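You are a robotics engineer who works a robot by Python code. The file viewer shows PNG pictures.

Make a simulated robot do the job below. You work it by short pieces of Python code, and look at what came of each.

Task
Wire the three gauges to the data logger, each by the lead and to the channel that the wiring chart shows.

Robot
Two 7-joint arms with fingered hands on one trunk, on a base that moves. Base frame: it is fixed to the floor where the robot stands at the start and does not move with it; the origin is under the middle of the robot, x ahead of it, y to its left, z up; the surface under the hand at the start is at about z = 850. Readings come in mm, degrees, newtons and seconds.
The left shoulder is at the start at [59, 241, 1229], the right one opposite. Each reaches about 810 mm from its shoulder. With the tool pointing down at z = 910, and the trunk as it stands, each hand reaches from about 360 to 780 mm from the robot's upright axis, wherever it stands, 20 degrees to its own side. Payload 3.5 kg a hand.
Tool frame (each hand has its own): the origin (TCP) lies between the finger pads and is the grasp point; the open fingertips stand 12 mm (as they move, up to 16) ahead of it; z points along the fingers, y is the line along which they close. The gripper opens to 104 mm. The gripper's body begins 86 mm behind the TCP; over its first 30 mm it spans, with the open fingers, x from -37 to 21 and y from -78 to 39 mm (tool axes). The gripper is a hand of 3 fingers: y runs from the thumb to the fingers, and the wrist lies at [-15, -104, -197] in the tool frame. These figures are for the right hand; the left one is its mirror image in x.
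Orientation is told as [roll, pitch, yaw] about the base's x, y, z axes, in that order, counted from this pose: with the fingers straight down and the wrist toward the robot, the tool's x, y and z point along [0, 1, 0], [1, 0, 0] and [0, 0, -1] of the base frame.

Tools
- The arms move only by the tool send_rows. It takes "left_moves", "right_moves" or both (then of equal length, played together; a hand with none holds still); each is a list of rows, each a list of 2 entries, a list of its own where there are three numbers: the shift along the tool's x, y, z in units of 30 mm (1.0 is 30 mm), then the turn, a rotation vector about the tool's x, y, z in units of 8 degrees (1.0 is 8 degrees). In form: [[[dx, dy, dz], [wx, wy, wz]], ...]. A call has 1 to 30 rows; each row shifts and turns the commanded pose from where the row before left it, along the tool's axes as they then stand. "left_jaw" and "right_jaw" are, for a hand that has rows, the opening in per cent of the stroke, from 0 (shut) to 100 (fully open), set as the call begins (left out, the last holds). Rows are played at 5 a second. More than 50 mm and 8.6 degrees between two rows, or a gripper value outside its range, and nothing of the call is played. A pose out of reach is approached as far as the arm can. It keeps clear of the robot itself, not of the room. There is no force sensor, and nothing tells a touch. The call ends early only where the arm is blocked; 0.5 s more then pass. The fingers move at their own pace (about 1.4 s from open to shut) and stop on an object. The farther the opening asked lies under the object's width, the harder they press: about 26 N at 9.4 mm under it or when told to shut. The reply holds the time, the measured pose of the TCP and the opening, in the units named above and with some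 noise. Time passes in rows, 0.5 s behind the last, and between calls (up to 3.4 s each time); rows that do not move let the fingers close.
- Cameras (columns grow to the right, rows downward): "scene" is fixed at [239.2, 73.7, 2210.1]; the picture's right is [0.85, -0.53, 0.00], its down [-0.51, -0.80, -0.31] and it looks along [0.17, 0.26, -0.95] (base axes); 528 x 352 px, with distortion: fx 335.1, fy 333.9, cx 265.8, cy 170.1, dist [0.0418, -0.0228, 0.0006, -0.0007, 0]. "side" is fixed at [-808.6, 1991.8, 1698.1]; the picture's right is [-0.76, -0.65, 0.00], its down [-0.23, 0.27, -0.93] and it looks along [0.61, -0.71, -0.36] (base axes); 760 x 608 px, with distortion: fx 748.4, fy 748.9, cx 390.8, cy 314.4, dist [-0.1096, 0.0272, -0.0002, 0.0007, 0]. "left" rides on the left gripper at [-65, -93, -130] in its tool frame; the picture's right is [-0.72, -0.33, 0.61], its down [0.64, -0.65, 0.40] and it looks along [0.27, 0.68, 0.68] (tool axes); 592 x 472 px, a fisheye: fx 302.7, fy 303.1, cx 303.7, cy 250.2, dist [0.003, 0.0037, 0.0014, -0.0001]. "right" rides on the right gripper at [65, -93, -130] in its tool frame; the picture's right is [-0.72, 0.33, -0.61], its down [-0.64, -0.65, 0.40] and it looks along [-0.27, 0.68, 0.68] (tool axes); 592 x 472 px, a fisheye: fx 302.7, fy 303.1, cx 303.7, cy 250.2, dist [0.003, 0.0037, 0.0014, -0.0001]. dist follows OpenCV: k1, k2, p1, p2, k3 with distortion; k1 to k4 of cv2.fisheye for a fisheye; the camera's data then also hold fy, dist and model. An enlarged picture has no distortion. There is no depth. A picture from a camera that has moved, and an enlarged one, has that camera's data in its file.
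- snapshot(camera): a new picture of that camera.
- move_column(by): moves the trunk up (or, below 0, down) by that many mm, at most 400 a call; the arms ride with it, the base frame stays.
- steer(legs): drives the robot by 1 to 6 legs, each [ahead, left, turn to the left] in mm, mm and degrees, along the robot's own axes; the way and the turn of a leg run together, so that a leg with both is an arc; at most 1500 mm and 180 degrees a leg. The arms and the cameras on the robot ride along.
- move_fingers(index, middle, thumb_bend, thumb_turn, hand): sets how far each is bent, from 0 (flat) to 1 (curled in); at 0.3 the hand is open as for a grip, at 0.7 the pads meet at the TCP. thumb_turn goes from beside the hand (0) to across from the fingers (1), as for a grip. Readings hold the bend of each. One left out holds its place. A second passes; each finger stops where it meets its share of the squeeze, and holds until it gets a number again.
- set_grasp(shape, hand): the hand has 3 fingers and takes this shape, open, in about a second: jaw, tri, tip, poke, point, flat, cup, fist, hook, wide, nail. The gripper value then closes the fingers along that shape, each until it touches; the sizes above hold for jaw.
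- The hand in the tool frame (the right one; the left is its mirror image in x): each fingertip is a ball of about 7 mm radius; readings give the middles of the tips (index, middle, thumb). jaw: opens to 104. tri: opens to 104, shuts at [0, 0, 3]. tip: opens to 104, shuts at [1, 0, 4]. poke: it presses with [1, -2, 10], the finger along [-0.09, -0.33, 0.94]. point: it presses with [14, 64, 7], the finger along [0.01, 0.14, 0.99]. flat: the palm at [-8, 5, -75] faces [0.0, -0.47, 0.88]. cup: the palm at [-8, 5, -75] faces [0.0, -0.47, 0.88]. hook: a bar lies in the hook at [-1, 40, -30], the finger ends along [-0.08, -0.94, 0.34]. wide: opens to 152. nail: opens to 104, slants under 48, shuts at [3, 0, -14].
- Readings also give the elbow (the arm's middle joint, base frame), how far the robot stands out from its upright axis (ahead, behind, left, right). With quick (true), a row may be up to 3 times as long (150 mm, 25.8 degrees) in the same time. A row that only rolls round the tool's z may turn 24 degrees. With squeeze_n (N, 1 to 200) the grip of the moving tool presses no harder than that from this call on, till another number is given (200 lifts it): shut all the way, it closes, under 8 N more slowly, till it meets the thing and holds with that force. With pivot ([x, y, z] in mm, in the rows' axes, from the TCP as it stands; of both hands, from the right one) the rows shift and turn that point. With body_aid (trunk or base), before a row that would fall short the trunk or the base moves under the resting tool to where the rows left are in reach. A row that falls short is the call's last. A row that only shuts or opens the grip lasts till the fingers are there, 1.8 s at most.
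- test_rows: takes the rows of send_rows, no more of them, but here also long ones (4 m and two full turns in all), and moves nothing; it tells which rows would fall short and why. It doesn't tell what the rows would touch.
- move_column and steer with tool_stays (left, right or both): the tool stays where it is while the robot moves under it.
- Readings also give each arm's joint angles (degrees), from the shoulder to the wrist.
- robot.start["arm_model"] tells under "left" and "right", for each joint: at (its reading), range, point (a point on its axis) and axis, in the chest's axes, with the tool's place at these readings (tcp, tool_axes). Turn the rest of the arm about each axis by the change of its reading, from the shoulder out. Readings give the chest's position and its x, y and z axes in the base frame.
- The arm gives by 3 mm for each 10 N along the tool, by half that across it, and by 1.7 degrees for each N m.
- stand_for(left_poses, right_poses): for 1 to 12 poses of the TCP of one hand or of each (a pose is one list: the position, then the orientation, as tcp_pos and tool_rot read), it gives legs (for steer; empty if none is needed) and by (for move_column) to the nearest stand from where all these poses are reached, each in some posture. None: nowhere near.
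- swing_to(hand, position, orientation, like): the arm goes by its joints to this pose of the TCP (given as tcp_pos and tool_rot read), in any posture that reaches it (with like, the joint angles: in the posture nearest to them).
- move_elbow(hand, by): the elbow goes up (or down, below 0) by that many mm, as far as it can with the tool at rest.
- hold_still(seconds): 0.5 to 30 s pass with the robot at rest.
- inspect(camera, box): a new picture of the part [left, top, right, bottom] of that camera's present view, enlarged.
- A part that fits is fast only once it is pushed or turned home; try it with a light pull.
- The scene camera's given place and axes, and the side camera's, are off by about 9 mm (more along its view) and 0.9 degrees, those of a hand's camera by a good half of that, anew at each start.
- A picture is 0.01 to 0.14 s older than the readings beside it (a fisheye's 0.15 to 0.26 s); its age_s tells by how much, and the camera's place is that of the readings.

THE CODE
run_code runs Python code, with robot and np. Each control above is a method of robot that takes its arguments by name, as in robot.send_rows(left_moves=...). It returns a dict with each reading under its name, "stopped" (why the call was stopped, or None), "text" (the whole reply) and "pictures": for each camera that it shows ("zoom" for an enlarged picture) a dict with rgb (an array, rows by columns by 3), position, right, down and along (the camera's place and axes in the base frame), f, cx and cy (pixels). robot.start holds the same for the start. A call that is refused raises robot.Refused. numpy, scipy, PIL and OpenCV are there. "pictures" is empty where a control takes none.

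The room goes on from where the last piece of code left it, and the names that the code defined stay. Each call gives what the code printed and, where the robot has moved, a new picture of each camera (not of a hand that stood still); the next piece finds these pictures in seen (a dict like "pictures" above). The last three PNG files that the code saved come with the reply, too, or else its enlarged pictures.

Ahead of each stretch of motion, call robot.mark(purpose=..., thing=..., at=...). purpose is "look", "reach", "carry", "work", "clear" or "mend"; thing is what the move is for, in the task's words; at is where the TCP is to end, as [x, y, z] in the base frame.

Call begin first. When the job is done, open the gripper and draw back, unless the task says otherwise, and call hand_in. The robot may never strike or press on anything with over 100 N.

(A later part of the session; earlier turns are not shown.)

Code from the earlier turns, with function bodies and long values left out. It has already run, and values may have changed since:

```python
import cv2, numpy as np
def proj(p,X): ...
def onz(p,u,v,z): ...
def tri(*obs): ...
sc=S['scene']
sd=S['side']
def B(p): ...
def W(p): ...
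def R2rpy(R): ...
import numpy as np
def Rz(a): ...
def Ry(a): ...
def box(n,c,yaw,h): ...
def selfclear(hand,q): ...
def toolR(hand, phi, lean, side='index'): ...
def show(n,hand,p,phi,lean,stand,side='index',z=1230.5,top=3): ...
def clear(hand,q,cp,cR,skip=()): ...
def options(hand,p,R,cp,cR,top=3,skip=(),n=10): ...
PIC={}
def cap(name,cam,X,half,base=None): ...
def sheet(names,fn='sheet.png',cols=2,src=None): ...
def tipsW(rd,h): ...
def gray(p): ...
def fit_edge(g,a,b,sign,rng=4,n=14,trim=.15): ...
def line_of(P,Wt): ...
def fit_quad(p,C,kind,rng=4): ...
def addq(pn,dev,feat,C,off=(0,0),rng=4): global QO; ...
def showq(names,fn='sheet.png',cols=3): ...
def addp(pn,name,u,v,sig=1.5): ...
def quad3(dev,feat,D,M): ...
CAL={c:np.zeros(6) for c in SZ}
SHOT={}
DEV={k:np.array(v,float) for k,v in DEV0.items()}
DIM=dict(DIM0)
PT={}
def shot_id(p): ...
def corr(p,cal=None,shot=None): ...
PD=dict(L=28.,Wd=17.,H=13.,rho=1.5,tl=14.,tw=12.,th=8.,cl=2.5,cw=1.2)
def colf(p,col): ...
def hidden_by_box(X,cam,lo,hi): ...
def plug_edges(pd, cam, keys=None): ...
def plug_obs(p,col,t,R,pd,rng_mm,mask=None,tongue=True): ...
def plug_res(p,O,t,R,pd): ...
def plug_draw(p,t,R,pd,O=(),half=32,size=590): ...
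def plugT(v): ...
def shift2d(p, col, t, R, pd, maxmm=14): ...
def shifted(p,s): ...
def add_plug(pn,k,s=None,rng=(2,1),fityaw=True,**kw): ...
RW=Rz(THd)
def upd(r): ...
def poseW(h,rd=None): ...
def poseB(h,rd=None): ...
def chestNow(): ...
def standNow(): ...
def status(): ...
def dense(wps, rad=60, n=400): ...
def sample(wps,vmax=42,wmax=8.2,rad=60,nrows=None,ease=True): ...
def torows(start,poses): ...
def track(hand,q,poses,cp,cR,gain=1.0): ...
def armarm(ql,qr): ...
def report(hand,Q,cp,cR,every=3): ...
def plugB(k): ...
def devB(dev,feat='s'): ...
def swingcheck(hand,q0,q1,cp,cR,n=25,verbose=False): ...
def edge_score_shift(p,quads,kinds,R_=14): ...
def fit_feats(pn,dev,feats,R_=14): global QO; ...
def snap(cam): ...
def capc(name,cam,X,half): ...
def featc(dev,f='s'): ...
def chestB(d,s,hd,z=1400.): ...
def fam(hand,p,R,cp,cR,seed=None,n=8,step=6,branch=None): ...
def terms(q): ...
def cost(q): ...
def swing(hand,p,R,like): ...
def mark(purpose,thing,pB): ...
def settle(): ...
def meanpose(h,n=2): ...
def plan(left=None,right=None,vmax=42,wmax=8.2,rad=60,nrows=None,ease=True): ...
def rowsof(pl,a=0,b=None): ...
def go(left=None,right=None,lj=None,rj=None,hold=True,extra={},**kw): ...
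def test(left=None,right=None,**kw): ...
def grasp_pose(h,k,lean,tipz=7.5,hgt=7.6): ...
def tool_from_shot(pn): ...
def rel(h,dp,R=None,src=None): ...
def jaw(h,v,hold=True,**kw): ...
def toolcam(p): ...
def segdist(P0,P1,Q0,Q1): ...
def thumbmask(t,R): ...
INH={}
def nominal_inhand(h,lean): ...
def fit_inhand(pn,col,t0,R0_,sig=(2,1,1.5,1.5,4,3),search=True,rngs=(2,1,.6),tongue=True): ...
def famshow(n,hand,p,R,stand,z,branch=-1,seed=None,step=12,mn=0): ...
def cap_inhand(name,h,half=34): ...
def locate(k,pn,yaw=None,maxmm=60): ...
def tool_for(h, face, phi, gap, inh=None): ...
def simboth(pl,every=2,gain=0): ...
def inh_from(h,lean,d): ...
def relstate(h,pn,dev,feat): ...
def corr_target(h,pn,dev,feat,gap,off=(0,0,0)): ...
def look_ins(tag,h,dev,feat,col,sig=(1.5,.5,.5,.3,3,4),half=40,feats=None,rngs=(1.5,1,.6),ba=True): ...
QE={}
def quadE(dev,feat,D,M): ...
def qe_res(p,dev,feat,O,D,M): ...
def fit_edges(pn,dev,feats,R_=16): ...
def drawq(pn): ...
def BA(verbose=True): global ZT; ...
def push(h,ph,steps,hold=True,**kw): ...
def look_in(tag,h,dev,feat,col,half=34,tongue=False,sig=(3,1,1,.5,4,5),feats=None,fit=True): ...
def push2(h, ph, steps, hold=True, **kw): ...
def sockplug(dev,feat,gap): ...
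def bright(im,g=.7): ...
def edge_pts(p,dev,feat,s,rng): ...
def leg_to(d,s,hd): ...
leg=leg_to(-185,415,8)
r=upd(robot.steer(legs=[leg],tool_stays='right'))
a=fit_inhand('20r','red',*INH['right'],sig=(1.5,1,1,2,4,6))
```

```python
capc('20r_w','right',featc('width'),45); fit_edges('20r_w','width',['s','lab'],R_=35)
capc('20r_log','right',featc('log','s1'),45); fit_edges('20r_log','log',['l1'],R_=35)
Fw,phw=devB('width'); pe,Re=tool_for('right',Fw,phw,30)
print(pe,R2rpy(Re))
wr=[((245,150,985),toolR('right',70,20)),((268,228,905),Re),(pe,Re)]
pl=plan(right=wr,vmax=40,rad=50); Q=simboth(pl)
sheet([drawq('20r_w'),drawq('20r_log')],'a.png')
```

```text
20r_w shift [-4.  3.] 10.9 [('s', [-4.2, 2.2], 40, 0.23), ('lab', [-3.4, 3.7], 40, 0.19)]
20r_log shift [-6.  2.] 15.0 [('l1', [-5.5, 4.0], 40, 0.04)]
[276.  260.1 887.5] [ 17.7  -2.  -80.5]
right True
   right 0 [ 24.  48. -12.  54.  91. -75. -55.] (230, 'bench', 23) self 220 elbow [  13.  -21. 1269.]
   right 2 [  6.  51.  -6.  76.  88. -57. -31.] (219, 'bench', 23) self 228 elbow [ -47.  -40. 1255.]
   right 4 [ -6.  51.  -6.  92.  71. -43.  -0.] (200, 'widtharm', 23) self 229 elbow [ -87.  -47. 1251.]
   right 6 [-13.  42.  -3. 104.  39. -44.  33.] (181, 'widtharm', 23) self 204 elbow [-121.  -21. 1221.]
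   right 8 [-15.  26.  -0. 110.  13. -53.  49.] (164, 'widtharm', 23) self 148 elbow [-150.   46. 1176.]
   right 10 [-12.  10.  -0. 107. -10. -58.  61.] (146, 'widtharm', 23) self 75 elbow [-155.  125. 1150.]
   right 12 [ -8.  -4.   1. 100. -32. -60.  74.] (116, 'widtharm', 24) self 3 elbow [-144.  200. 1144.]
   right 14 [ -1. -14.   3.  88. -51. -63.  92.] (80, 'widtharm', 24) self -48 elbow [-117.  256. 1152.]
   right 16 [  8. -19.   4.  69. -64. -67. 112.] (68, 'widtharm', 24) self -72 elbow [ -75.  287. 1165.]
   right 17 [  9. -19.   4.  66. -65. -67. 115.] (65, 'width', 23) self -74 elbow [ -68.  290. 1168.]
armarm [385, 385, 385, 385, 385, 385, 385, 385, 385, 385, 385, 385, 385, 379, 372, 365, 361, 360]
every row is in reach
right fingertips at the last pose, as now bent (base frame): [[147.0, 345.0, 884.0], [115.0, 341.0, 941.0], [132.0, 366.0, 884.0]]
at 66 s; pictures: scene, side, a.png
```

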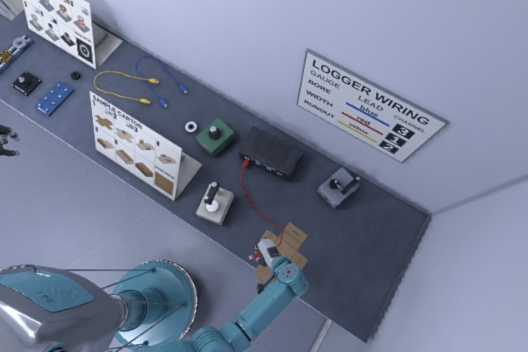

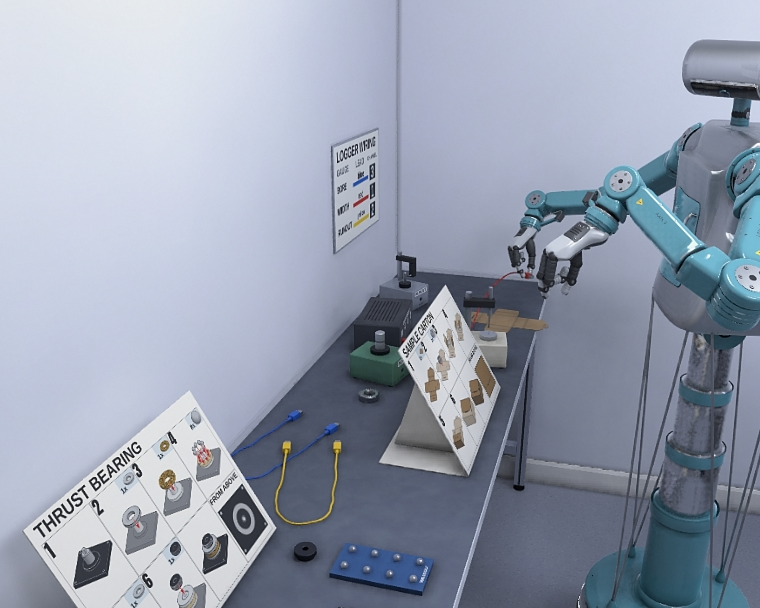

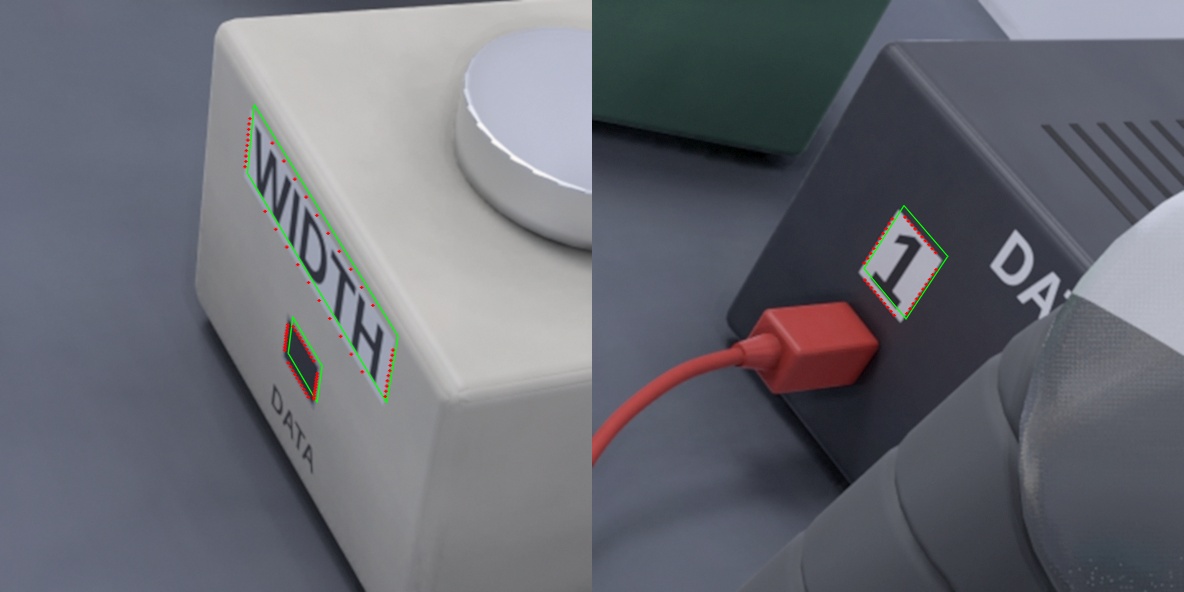

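```python
mark('carry','red lead',pe)
go(right=wr,vmax=40,rad=50); status()
def measure(tag,h,dev,feat,col,prior=None,sig=(1.5,.6,.6,.7,3,6),extra=(),show=True,search=False):
    X=featc(dev,feat); capc(tag+'d',h,X,36)
    fit_edges(tag+'d',dev,[feat,'l'+feat[1]] if dev[:3]=='log' else ['s','lab'],R_=22); ims=[]
    for i,(dv,ft) in enumerate(extra):
        n=tag+'e%d'%i; capc(n,h,featc(dv,ft),32); fit_edges(n,dv,[ft,'l'+ft[1]] if dv[:3]=='log' else ['s','lab'],R_=22); ims.append(n)
    BA(False)
    cap_inhand(tag,h); a=fit_inhand(tag,col,*(prior or INH[h]),sig=sig,search=search,rngs=(2,1,.6)); INH[h]=a[:2]
    relstate(h,tag,dev,feat)
    if show: sheet([bright(a[2],.8),drawq(tag+'d')]+[drawq(n) for n in ims],'a.png',2 if len(ims)!=1 else 3)
measure('21r','right','width','s','red')
```

```text
t 70.6 stopped None stand [-181.1  419.     8. ] chest [-340.2, 301.9, 1445.7] tilt 0.7
left [ 177.5  808.  1248.2] [-9.6 -0.1 43.8] w 31.3 q [  28.   57.  -16.  133.   39. -105.   76.] elbow [-126.5  920.7 1307.5] clear (337, 'sign', 23) tips [[0.0, 21.3, 3.6], [9.6, -3.1, -47.4], [0.0, -21.6, 1.8]]
right [274.5 260.9 889.7] [ 18.1  -1.9 -80.6] w 10.9 q [ 12.  -2. -26.  66. -39. -82. 127.] elbow [ -42.8  215.5 1153.3] clear (67, 'width', 23) tips [[0.7, 9.6, 3.8], [-8.3, -2.0, -58.9], [1.1, -15.7, 3.2]]
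21rd shift [13. 16.] 7.3 [('s', [12.5, 16.9], 40, 0.25), ('lab', [14.9, 14.9], 28, 0.48)]
21r delta(plug axes) xyz [ 0.87 -0.15 -0.4 ] roll,pitch(down+),yaw [ 0.31 -1.36 -0.74] n 88 med 0.16 t [14.49 -1.   10.54]
in socket axes (in,left,up): face [-29.16  -0.41   0.12] tip [-15.92  -0.54   0.56] roll,pitch(down+),yaw [ 0.48 -1.89 -0.55]
at 71 s; pictures: scene, right, side, a.png
```

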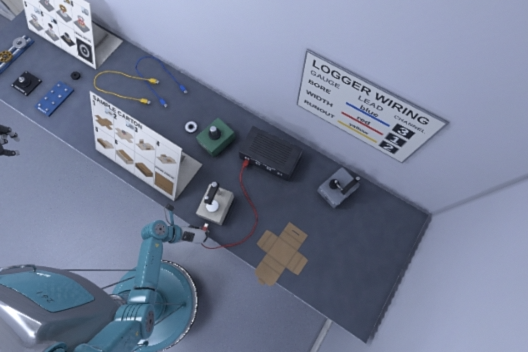

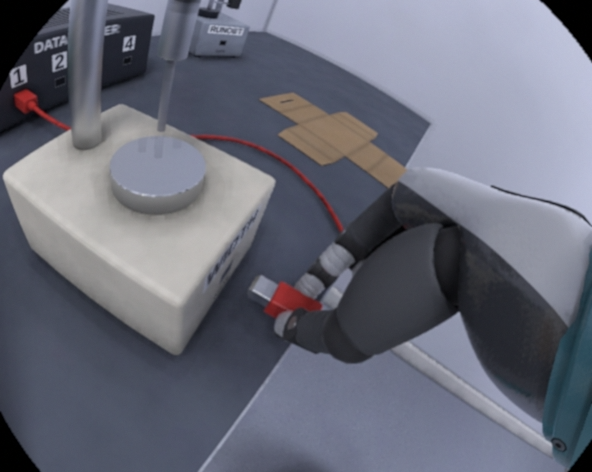

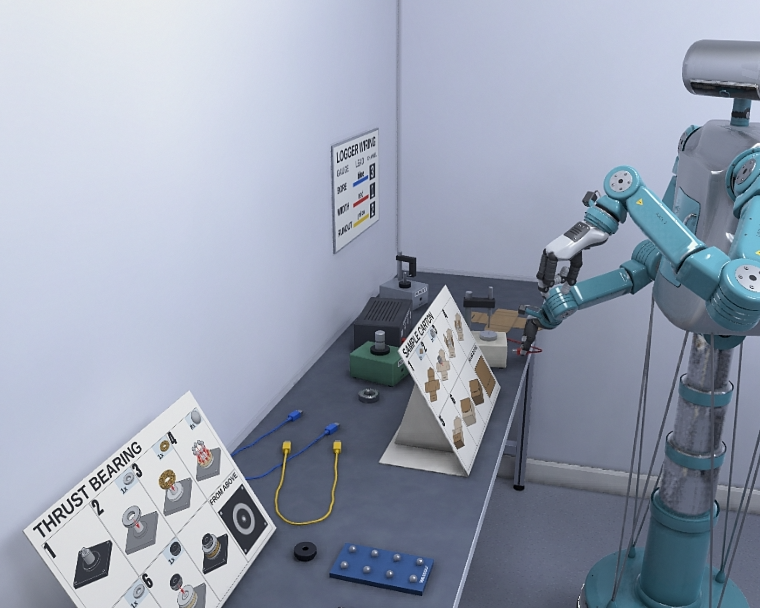

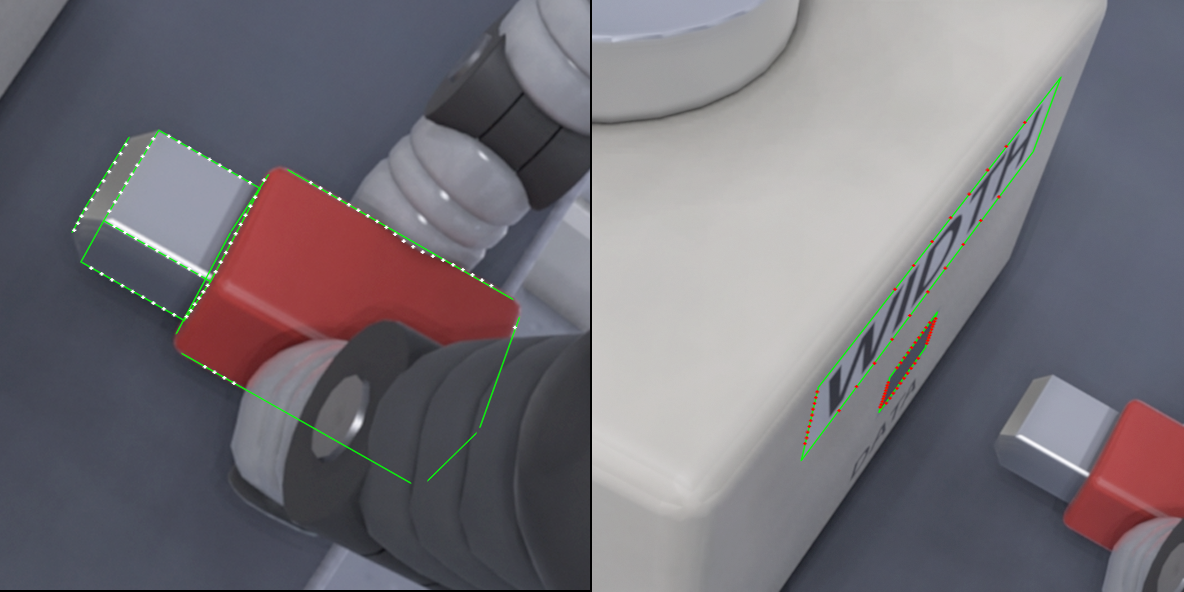

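```python
print(SHOT[shot_id(PIC['21r'])],DEV['width'],CAL['right'])
capc('21r_run','right',featc('run'),60); fit_edges('21r_run','run',['s','lab'],R_=20)
capc('21r_log','right',featc('log','s2'),60); fit_edges('21r_log','log',['l1','l2','s2'],R_=20)
BA(); print(SHOT[shot_id(PIC['21r'])])
a=fit_inhand('21r','red',*INH['right'],sig=(1.5,.6,.6,.7,3,6),search=False); INH['right']=a[:2]
def plugW(h,pn):
    pt,Rt=tool_from_shot(pn); t,R=INH[h]; return W(Rt@t+pt),RW@Rt@R
relstate('right','21r','width','s')
tW,RWp=plugW('right','21r')
capc('21s','side',tW,60); capc('21c','scene',tW,60)
def both(pn,t,R,dev,feat,half=40):
    p=corr(PIC[pn]); q=dict(p); im=p['rgb'].copy(); cv2.polylines(im,[np.round(proj(p,quad3(dev,feat,DEV,DIM))*16).astype(np.int32)],True,(255,255,0),1,cv2.LINE_AA,4); q['rgb']=im
    return bright(plug_draw(q,t,R,PD,half=half),.8)
sheet([both(n,tW,RWp,'width','s') for n in('21s','21c')]+[drawq('21r_run'),drawq('21r_log')],'a.png')
```

```text
[-0.8 -0.8  0.6  0.1 -0.2  0.2] [175.1 380.7 882.1  35.2] [-1.2  3.2  4.7 -0.  -0.4 -0.1]
21r_run shift [1. 4.] 15.0 [('s', [1.4, 3.4], 40, 0.18), ('lab', [1.1, 4.4], 40, 0.19)]
21r_log shift [2. 1.] 14.2 [('l1', [3.8, 2.1], 40, 0.05), ('l2', [2.2, 1.7], 40, 0.15), ('s2', [1.9, 0.8], 40, 0.07)]
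left [-0.22 -0.35  0.62  0.59 -0.2   0.11] +- [0.34 0.36 0.42 0.06 0.05 0.05]
right [-1.19  3.45  4.6  -0.01 -0.37 -0.05] +- [0.38 0.46 0.44 0.05 0.05 0.05]
scene [2.83 6.7  2.87 0.17 0.28 0.52] +- [2.56 2.12 0.9  0.09 0.11 0.05]
side [ -5.93   0.65 -10.59   0.28  -0.06   0.02] +- [1.63 1.21 1.68 0.03 0.04 0.04]
bore [313.39 657.57 882.16  11.69] +- [0.4  0.49 0.49 0.48]
log [473.09 448.52 882.12  30.47] +- [0.29 0.25 0.5  0.05]
run [617.86 201.15 882.16   7.96] +- [0.3  0.28 0.52 0.1 ]
width [174.99 380.85 882.02  35.2 ] +- [0.27 0.28 0.53 0.07]
{'pitch': 50.04, 'sw': 12.93, 'sh': 8.84, 'lw': 18.09, 'lh': 19.13, 'lz': 24.24, 'runw': 72.12, 'borew': 48.0, 'widthw': 60.02, 'gh': 15.01, 'gz': 25.17, 'rw': 13.7, 'rh': 9.56} ZT 850.28 it 1
shot max [0.94 0.92 0.75 0.15 0.24 0.22]
[-0.6 -0.8  0.1  0.2 -0.2  0.2]
21r delta(plug axes) xyz [-0.07  0.06 -0.21] roll,pitch(down+),yaw [ 0.17  0.12 -0.05] n 88 med 0.14 t [14.37 -1.07 10.72]
in socket axes (in,left,up): face [-29.27  -0.17   0.43] tip [-16.03  -0.3    0.84] roll,pitch(down+),yaw [ 0.64 -1.79 -0.54]
at 71 s; pictures: a.png
```

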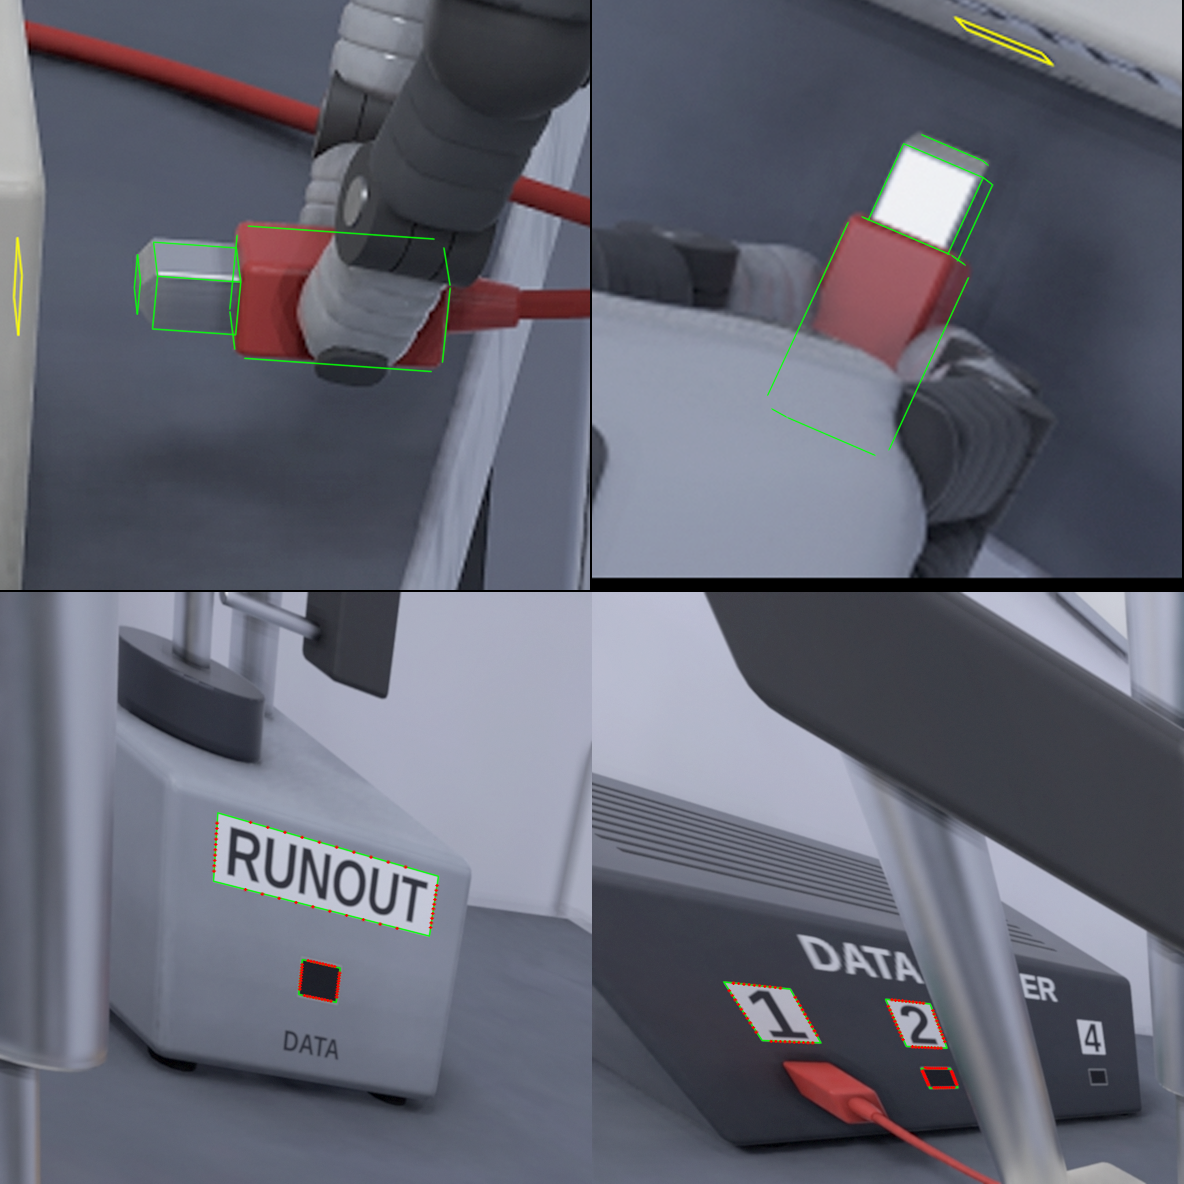

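```python
Fw,phw=devB('width'); mark('work','red lead',tool_for('right',Fw,phw,0)[0])
push2('right',phw,[(3,0.1,-0.3,0,0.7),(6,0,-0.2,0,0.7),(5,0,0,0),(3,0,0,0),(2.5,0,0,0),(2,0,0,0)])
def views(tag,dev,feat,cams,gap=0,half=36):
    X=featc(dev,feat)-[0,0,12]; t,R=sockplug(dev,feat,gap); ims=[]
    for c in cams:
        capc(tag+c[:2],c,t-R@[8,0,0],40 if c in('left','right') else 45); ims.append(bright(plug_draw(corr(PIC[tag+c[:2]]),t,R,PD,half=half),.8))
    sheet(ims,'a.png',3)
views('22','width','s',['right','side','scene'],gap=8)
```

```text
moved [22.6 -1.8 -1.8] tips [[1.0, 9.3, 3.7], [-8.3, -2.0, -58.9], [0.5, -13.7, 2.8]] w 9.9 chest [-340.1, 300.7, 1446.6]
at 73 s; pictures: scene, right, side, a.png
```

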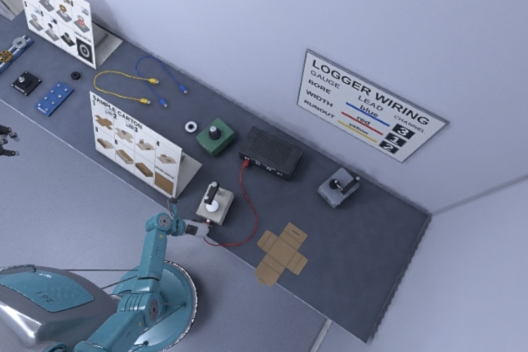

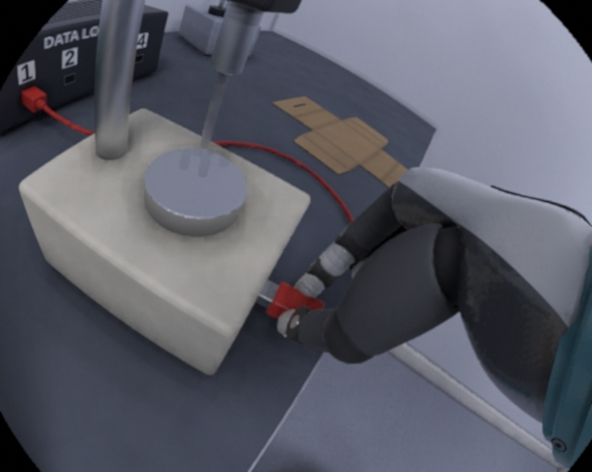

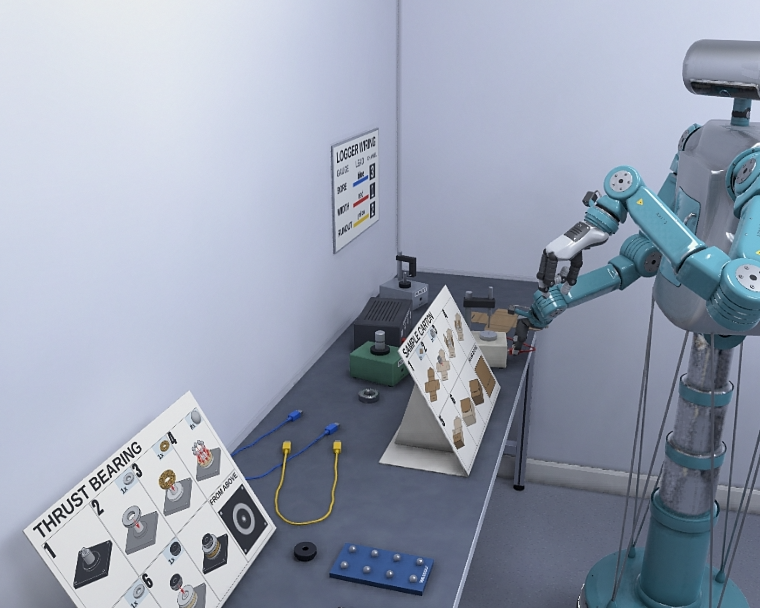

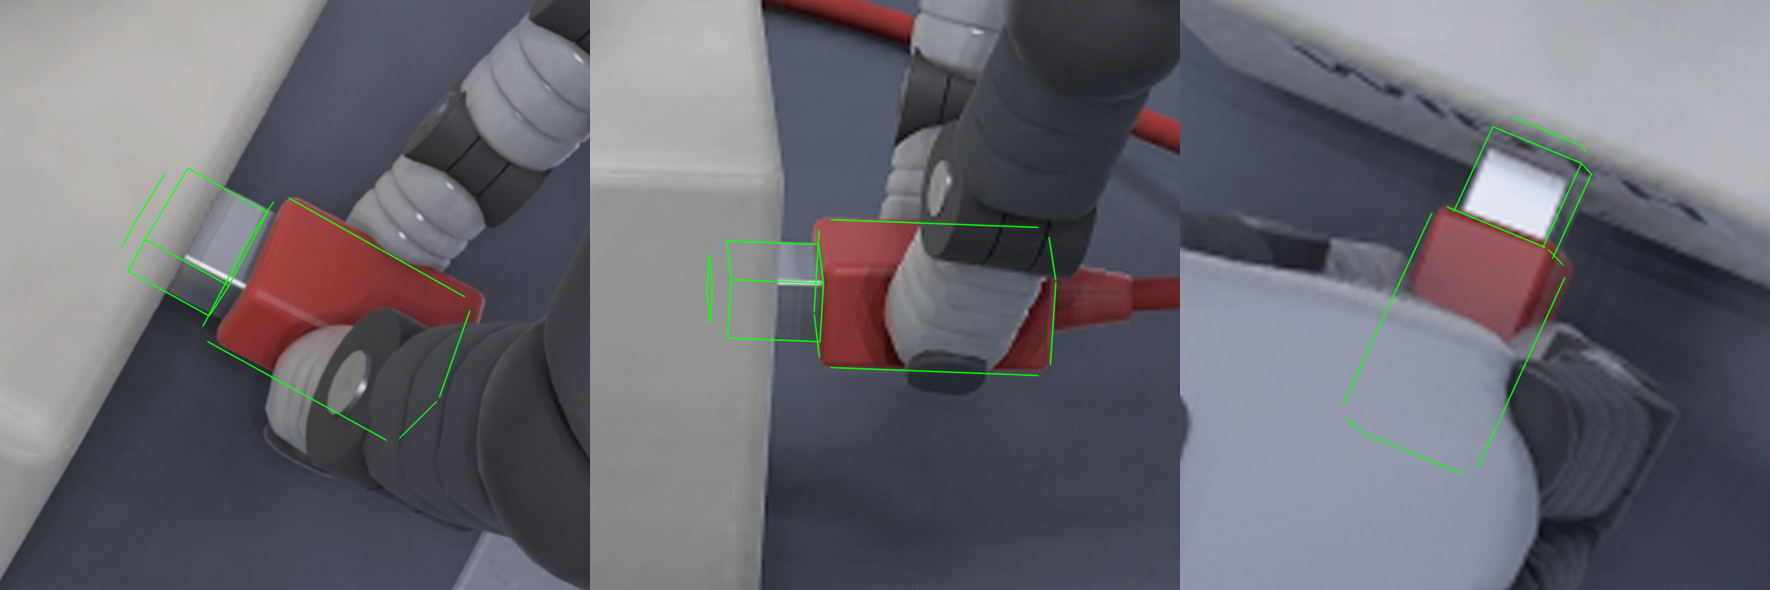

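```python
push2('right',phw,[(2,0.6,0,-0.7),(2.5,0.5,0.2,-0.7),(2.5,0.4,0.2,-0.6),(2.5,0.3,0.2,0),(2,0,0,0),(2,0,0,0),(1.5,0,0,0)])
views('23','width','s',['right','side','scene'],gap=0)
```

```text
moved [10.7  0.5 -1.2] tips [[1.0, 10.8, 4.1], [-8.3, -2.0, -58.9], [-3.0, -12.5, 1.2]] w 10.5 chest [-341.8, 299.9, 1444.9]
at 75 s; pictures: scene, right, side, a.png
```

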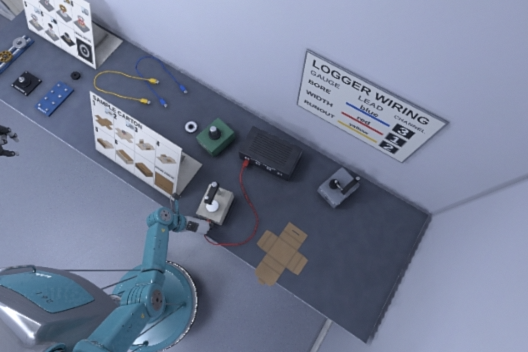

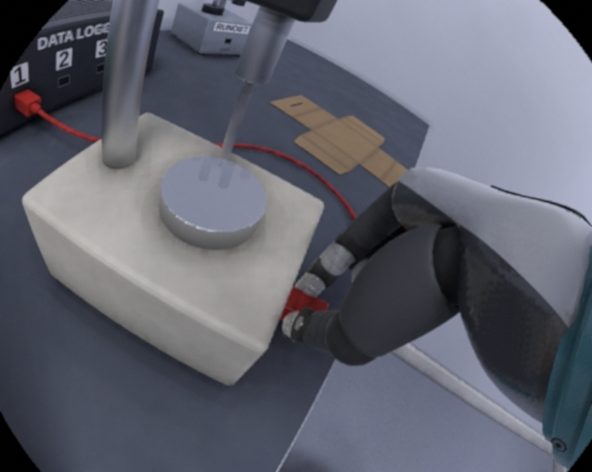

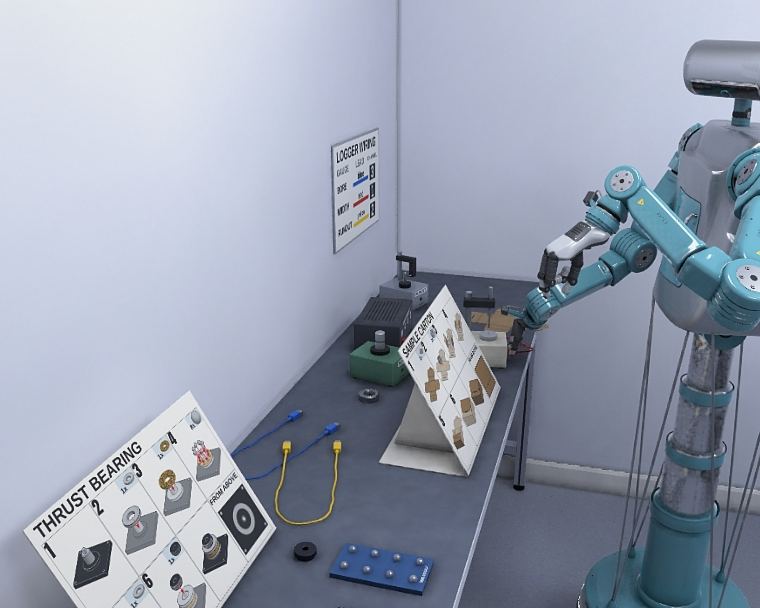

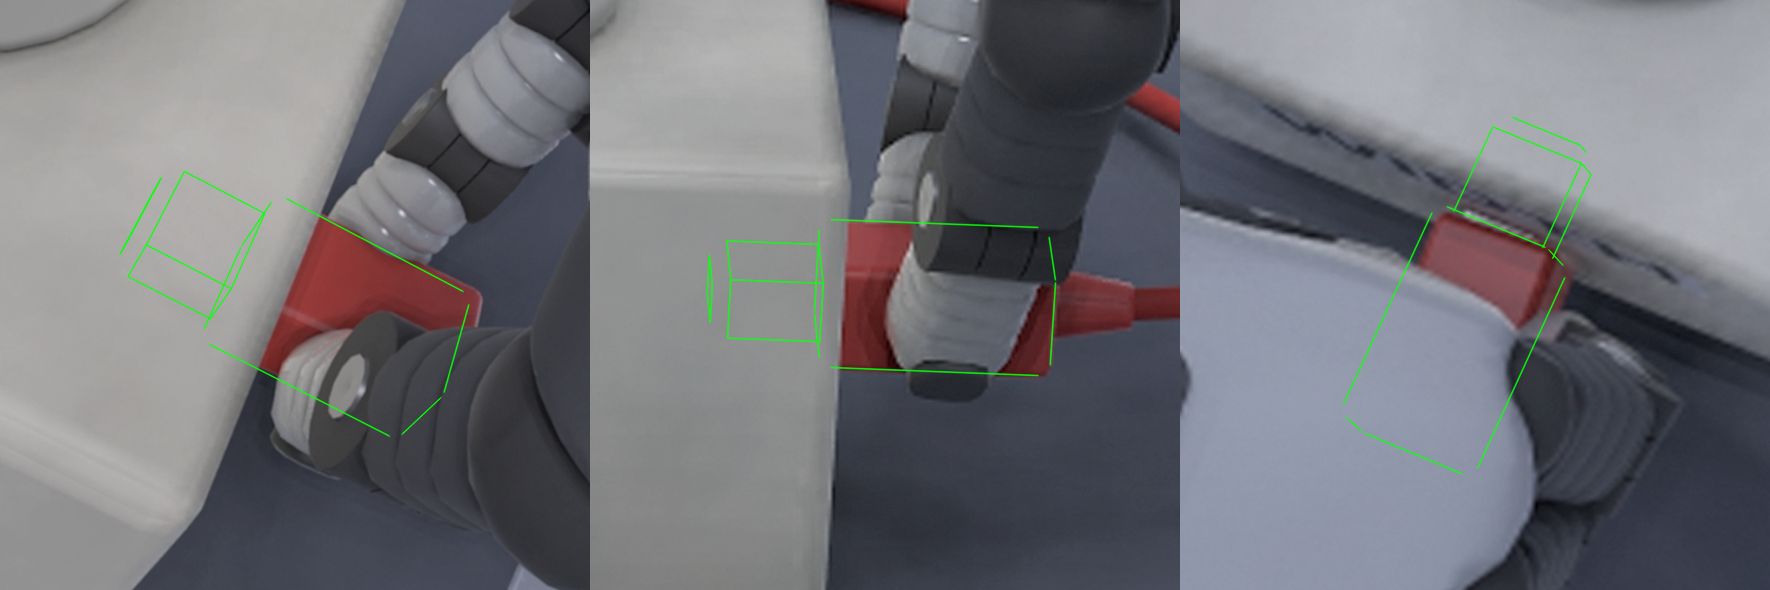

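```python
push2('right',phw,[(1.5,0.4,0.3,-0.5),(1.5,0.3,0.2,-0.5)])
views('24','width','s',['right','side','scene'],gap=0)
```

```text
moved [0.8 0.9 0. ] tips [[1.0, 10.8, 4.1], [-8.3, -2.0, -58.9], [-4.5, -11.7, 1.9]] w 10.5 chest [-341.9, 299.8, 1444.9]
at 76 s; pictures: scene, side, a.png
```

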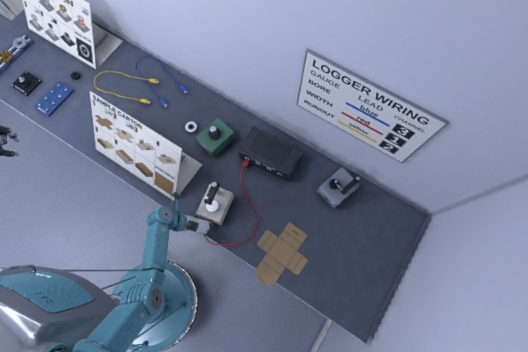

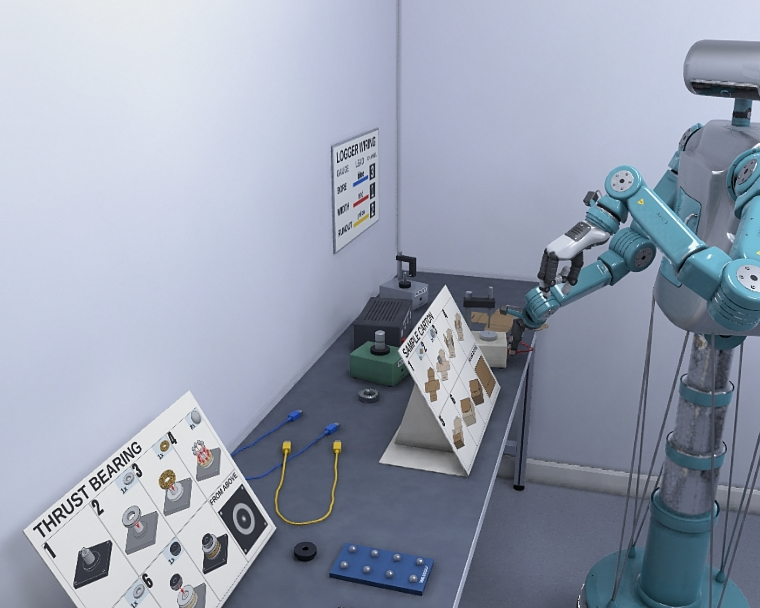

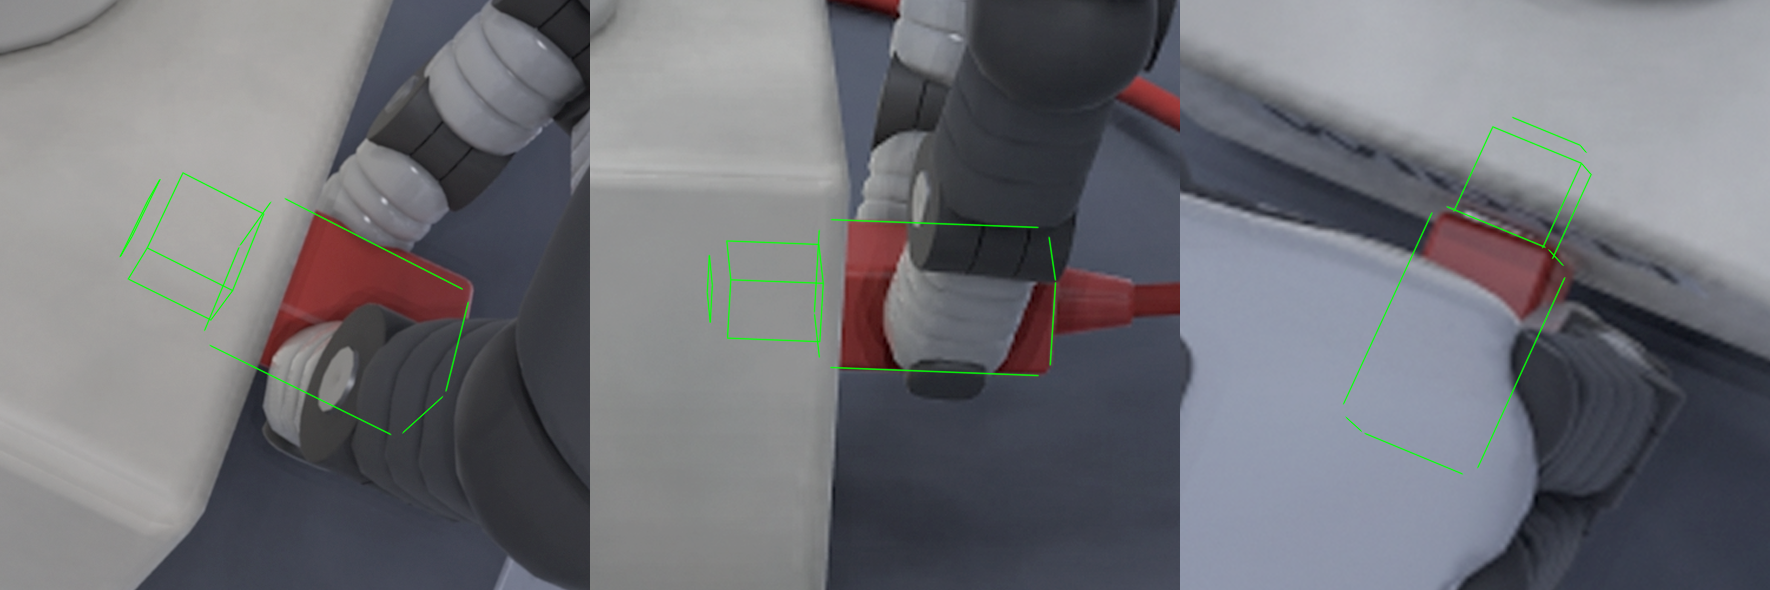

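```python
push2('right',phw,[(-4,-0.8,0,0),(-4.5,-0.7,0,0),(-3,0,0,0),(-1.2,0,0,0)])
views('25','width','s',['right','side','scene'],gap=0)
```

```text
moved [-4.1 -0.2  1.5] tips [[0.6, 10.0, 3.8], [-7.8, -2.1, -58.8], [-0.4, -13.8, 2.0]] w 10.1 chest [-339.6, 302.3, 1445.6]
at 78 s; pictures: scene, side, a.png
```

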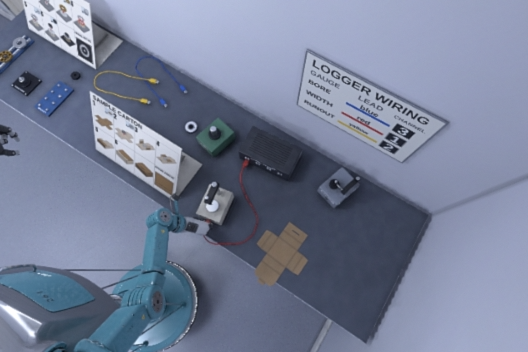

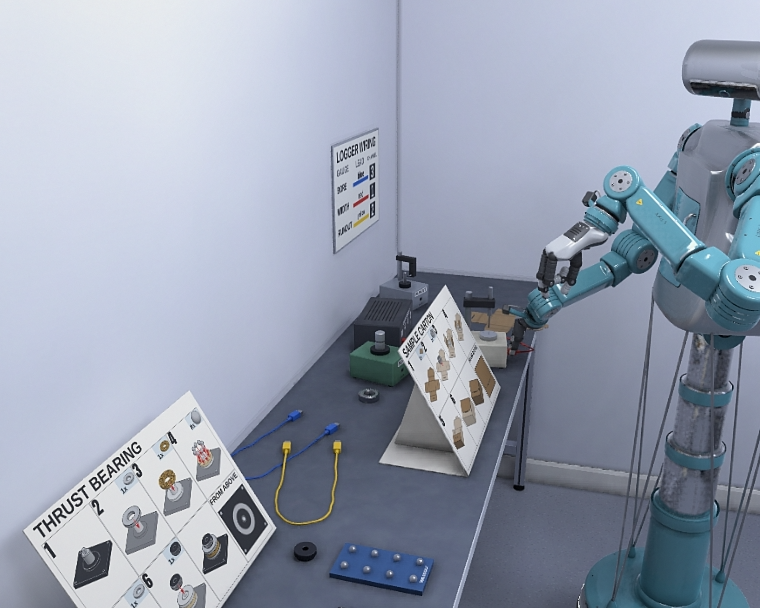

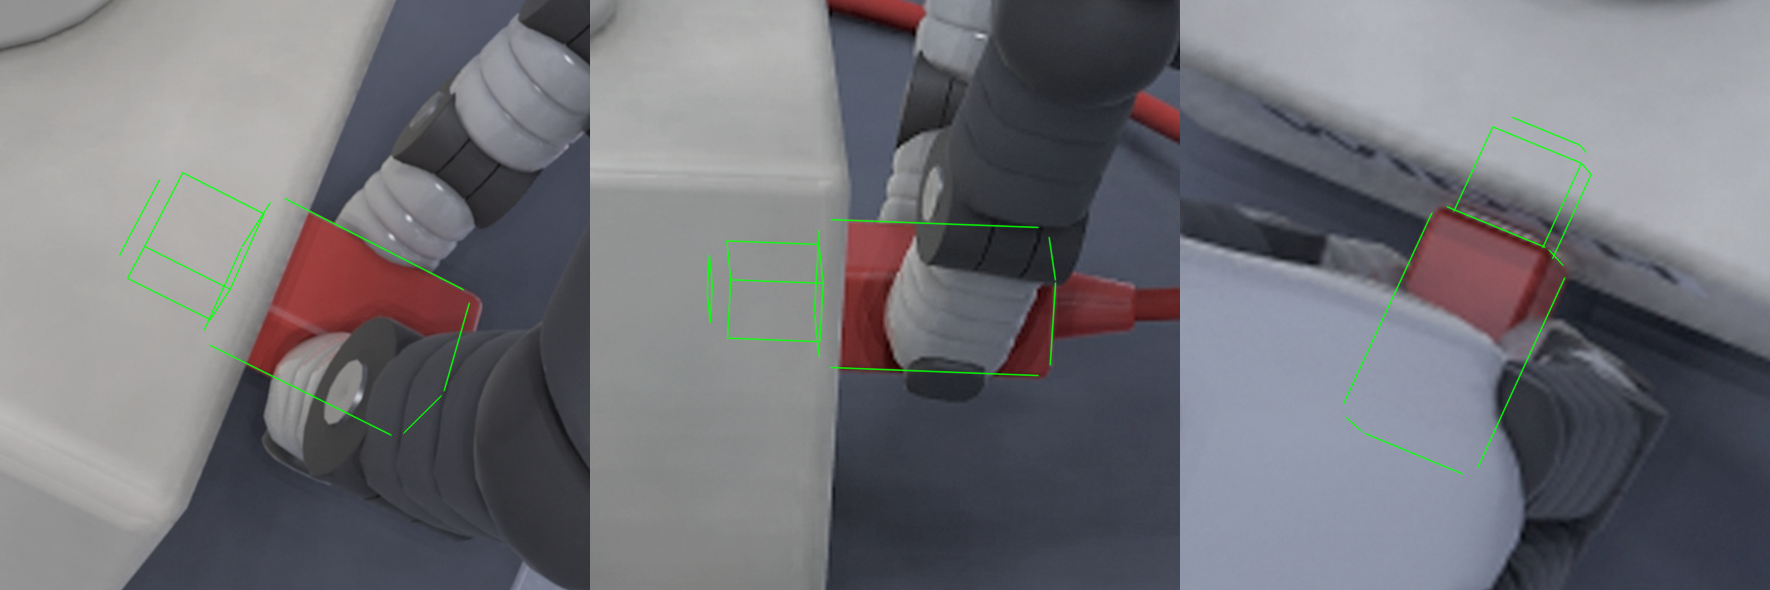

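```python
c=corr(PIC['0c_yb']); print('bench back edge',B(onz(c,300,17,850)),B(onz(c,520,147,850)),'strip',B(onz(c,312,0,850)),B(onz(c,527,128,850)))
print({k:B(v).round() for k,v in PT.items() if k[:3]!='tip'})
capc('25c_sign','scene',W([420,650,950]),380); c=corr(PIC['25c_sign']); cs=corr(PIC['0s_sign'])
print('sign foot',B(onz(cs,458,568,850)),B(onz(cs,211,528,850)),'thrust',B(onz(corr(sc),96,68,850)),B(onz(corr(sc),123,40,850)),B(tri((corr(sc),89,3),(corr(sd),190,391))[0]))
print('bearing',B(onz(corr(PIC['0c_green']),130,120,865)),'black wheel',B(onz(corr(sc),75,75,860)))
a=np.degrees(np.arctan2(1118-850,460-306))
OBS=[('sign',np.array([383,651,984.]),Ry(-a),np.array([155,213,3.])),
 box('signfoot',[440,650,900],0,[55,140,50]),box('signsup',[420,650,980],0,[35,140,50]),box('signplate',[405,651,851],0,[100,213,2]),
 ('thrust',np.array([695,1345,984.]),Ry(-a),np.array([155,213,3.])),box('thrustb',[760,1345,930],0,[55,213,80]),
 box('wall',[925,400,1200],0,[100,2000,1200]),box('chart',[825,80,1300],0,[14,300,220]),
 box('sidewall',[0,-575,1200],0,[2000,100,1200]),box('bench',[540,600,830],0,[284,1060,20]),
 box('logger',[684,211,895],5.2,[66,115,45]),box('bore',[624,449,885],-13.6,[64,50,34]),box('borepin',[623,448,940],0,[12,12,38]),
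 box('width',[382,280,884],10,[62,50,34]),box('widtharm',[395,285,982],10,[42,13,70]),box('widthpin',[367,280,1050],0,[6,6,19]),
 box('runout',[705,-100,885],-17,[64,50,34]),box('runarm',[700,-125,968],-17,[40,14,56])]
gY2,RY2=grasp_pose('right','Y2',20,4,8); gY1,RY1=grasp_pose('left','Y1',20,4,8); print(gY1,gY2)
famshow('Y1','left',gY1,RY1,(50,720,-30),1345,mn=5)
for stand in[(50,1020,45),(50,980,38)]:
    famshow('Y2','right',gY2,RY2,stand,1345,branch=1,mn=5)
    famshow('hold','left',(540,1070,1130),toolR('left',-60,20),stand,1345,mn=5,step=20)
```

```text
bench back edge [827.8 865.6 850. ] [823.8 667.5 850. ] strip [844. 867. 850.] [839.1 672.3 850. ]
{'boretop': array([628., 446., 974.]), 'cartA': array([ 330., -139.,  851.]), 'creampin': array([ 371.,  278., 1064.]), 'creampost': array([ 427.,  288., 1049.]), 'runpin': array([697., -80., 968.]), 'runpost': array([ 731., -140., 1020.]), 'signTL': array([ 470.,  857., 1115.]), 'signTR': array([ 462.,  439., 1115.])}
sign foot [319.5 857.  850. ] [512.2 853.1 850. ] thrust [ 634.  1133.2  850. ] [ 824.3 1128.6  850. ] [ 776.8 1126.7 1114.9]
bearing [617.3 576.4 865. ] black wheel [ 551.2 1179.8  860. ]
[717.4 865.2 862. ] [612. 834. 862.]
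Y1 (50, 720, -30) 1345 38
    [ 18.   6.  32.  76.   5. -51.  19.] el [ 314.  901. 1062.] (-4, 'sign', 10) self 75
    [ 29.  -5.  54.  76.  -2. -52.  -3.] el [ 328.  831. 1079.] (-42, 'sign', 10) self 40
    [ 19.  50. -35.  76.  19. -39.  86.] el [ 383. 1060. 1153.] (64, 'bench', 23) self 219
    [ 50.  60. -88.  76.  17. -33. 121.] el [ 438. 1058. 1224.] (64, 'bench', 23) self 239
    [  80.   52. -139.   76.    7.  -28.  160.] el [ 481. 1011. 1278.] (64, 'bench', 23) self 228
Y2 (50, 1020, 45) 1345 15
    [  28.   49.  -37.   56. -121.  109.   29.] el [ 478.  802. 1162.] (-20, 'sign', 6) self 215
    [  39.   55.  -63.   56. -103.  100.   33.] el [ 499.  802. 1194.] (18, 'sign', 6) self 227
    [ 53.  57. -91.  56. -87.  91.  34.] el [ 517.  813. 1222.] (52, 'sign', 6) self 231
    [  63.   56. -109.   56.  -77.   85.   33.] el [ 526.  826. 1239.] (64, 'bench', 23) self 230
    [  75.   51. -136.   56.  -59.   77.   29.] el [ 537.  854. 1261.] (64, 'bench', 23) self 223
hold (50, 1020, 45) 1345 0
Y2 (50, 980, 38) 1345 15
    [  46.   34.  -49.   40. -125.  108.   26.] el [ 472.  814. 1164.] (-20, 'sign', 6) self 169
    [  51.   36.  -67.   40. -111.  104.   29.] el [ 482.  812. 1179.] (-3, 'sign', 6) self 176
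    [ 60.  38. -93.  40. -89.  96.  30.] el [ 496.  817. 1202.] (24, 'sign', 6) self 182
    [  68.   36. -120.   40.  -68.   88.   29.] el [ 505.  833. 1223.] (51, 'sign', 6) self 181
    [  73.   33. -137.   40.  -54.   84.   26.] el [ 508.  848. 1235.] (64, 'bench', 23) self 177
hold (50, 980, 38) 1345 7
    [ 69. -16. -71.  77.  29. -81.  81.] el [ 206. 1268. 1239.] (192, 'sign', 24) self 56
    [ 79. -14. -81.  77.  39. -75.  89.] el [ 212. 1285. 1277.] (192, 'sign', 24) self 67
    [ 88. -13. -91.  77.  48. -69.  97.] el [ 217. 1292. 1319.] (192, 'sign', 24) self 72
    [  98.  -14. -102.   77.   57.  -60.  104.] el [ 219. 1288. 1362.] (192, 'sign', 24) self 69
    [ 107.  -17. -112.   77.   66.  -51.  110.] el [ 218. 1272. 1403.] (192, 'sign', 24) self 59
at 78 s; pictures: 317_zoom.png
```

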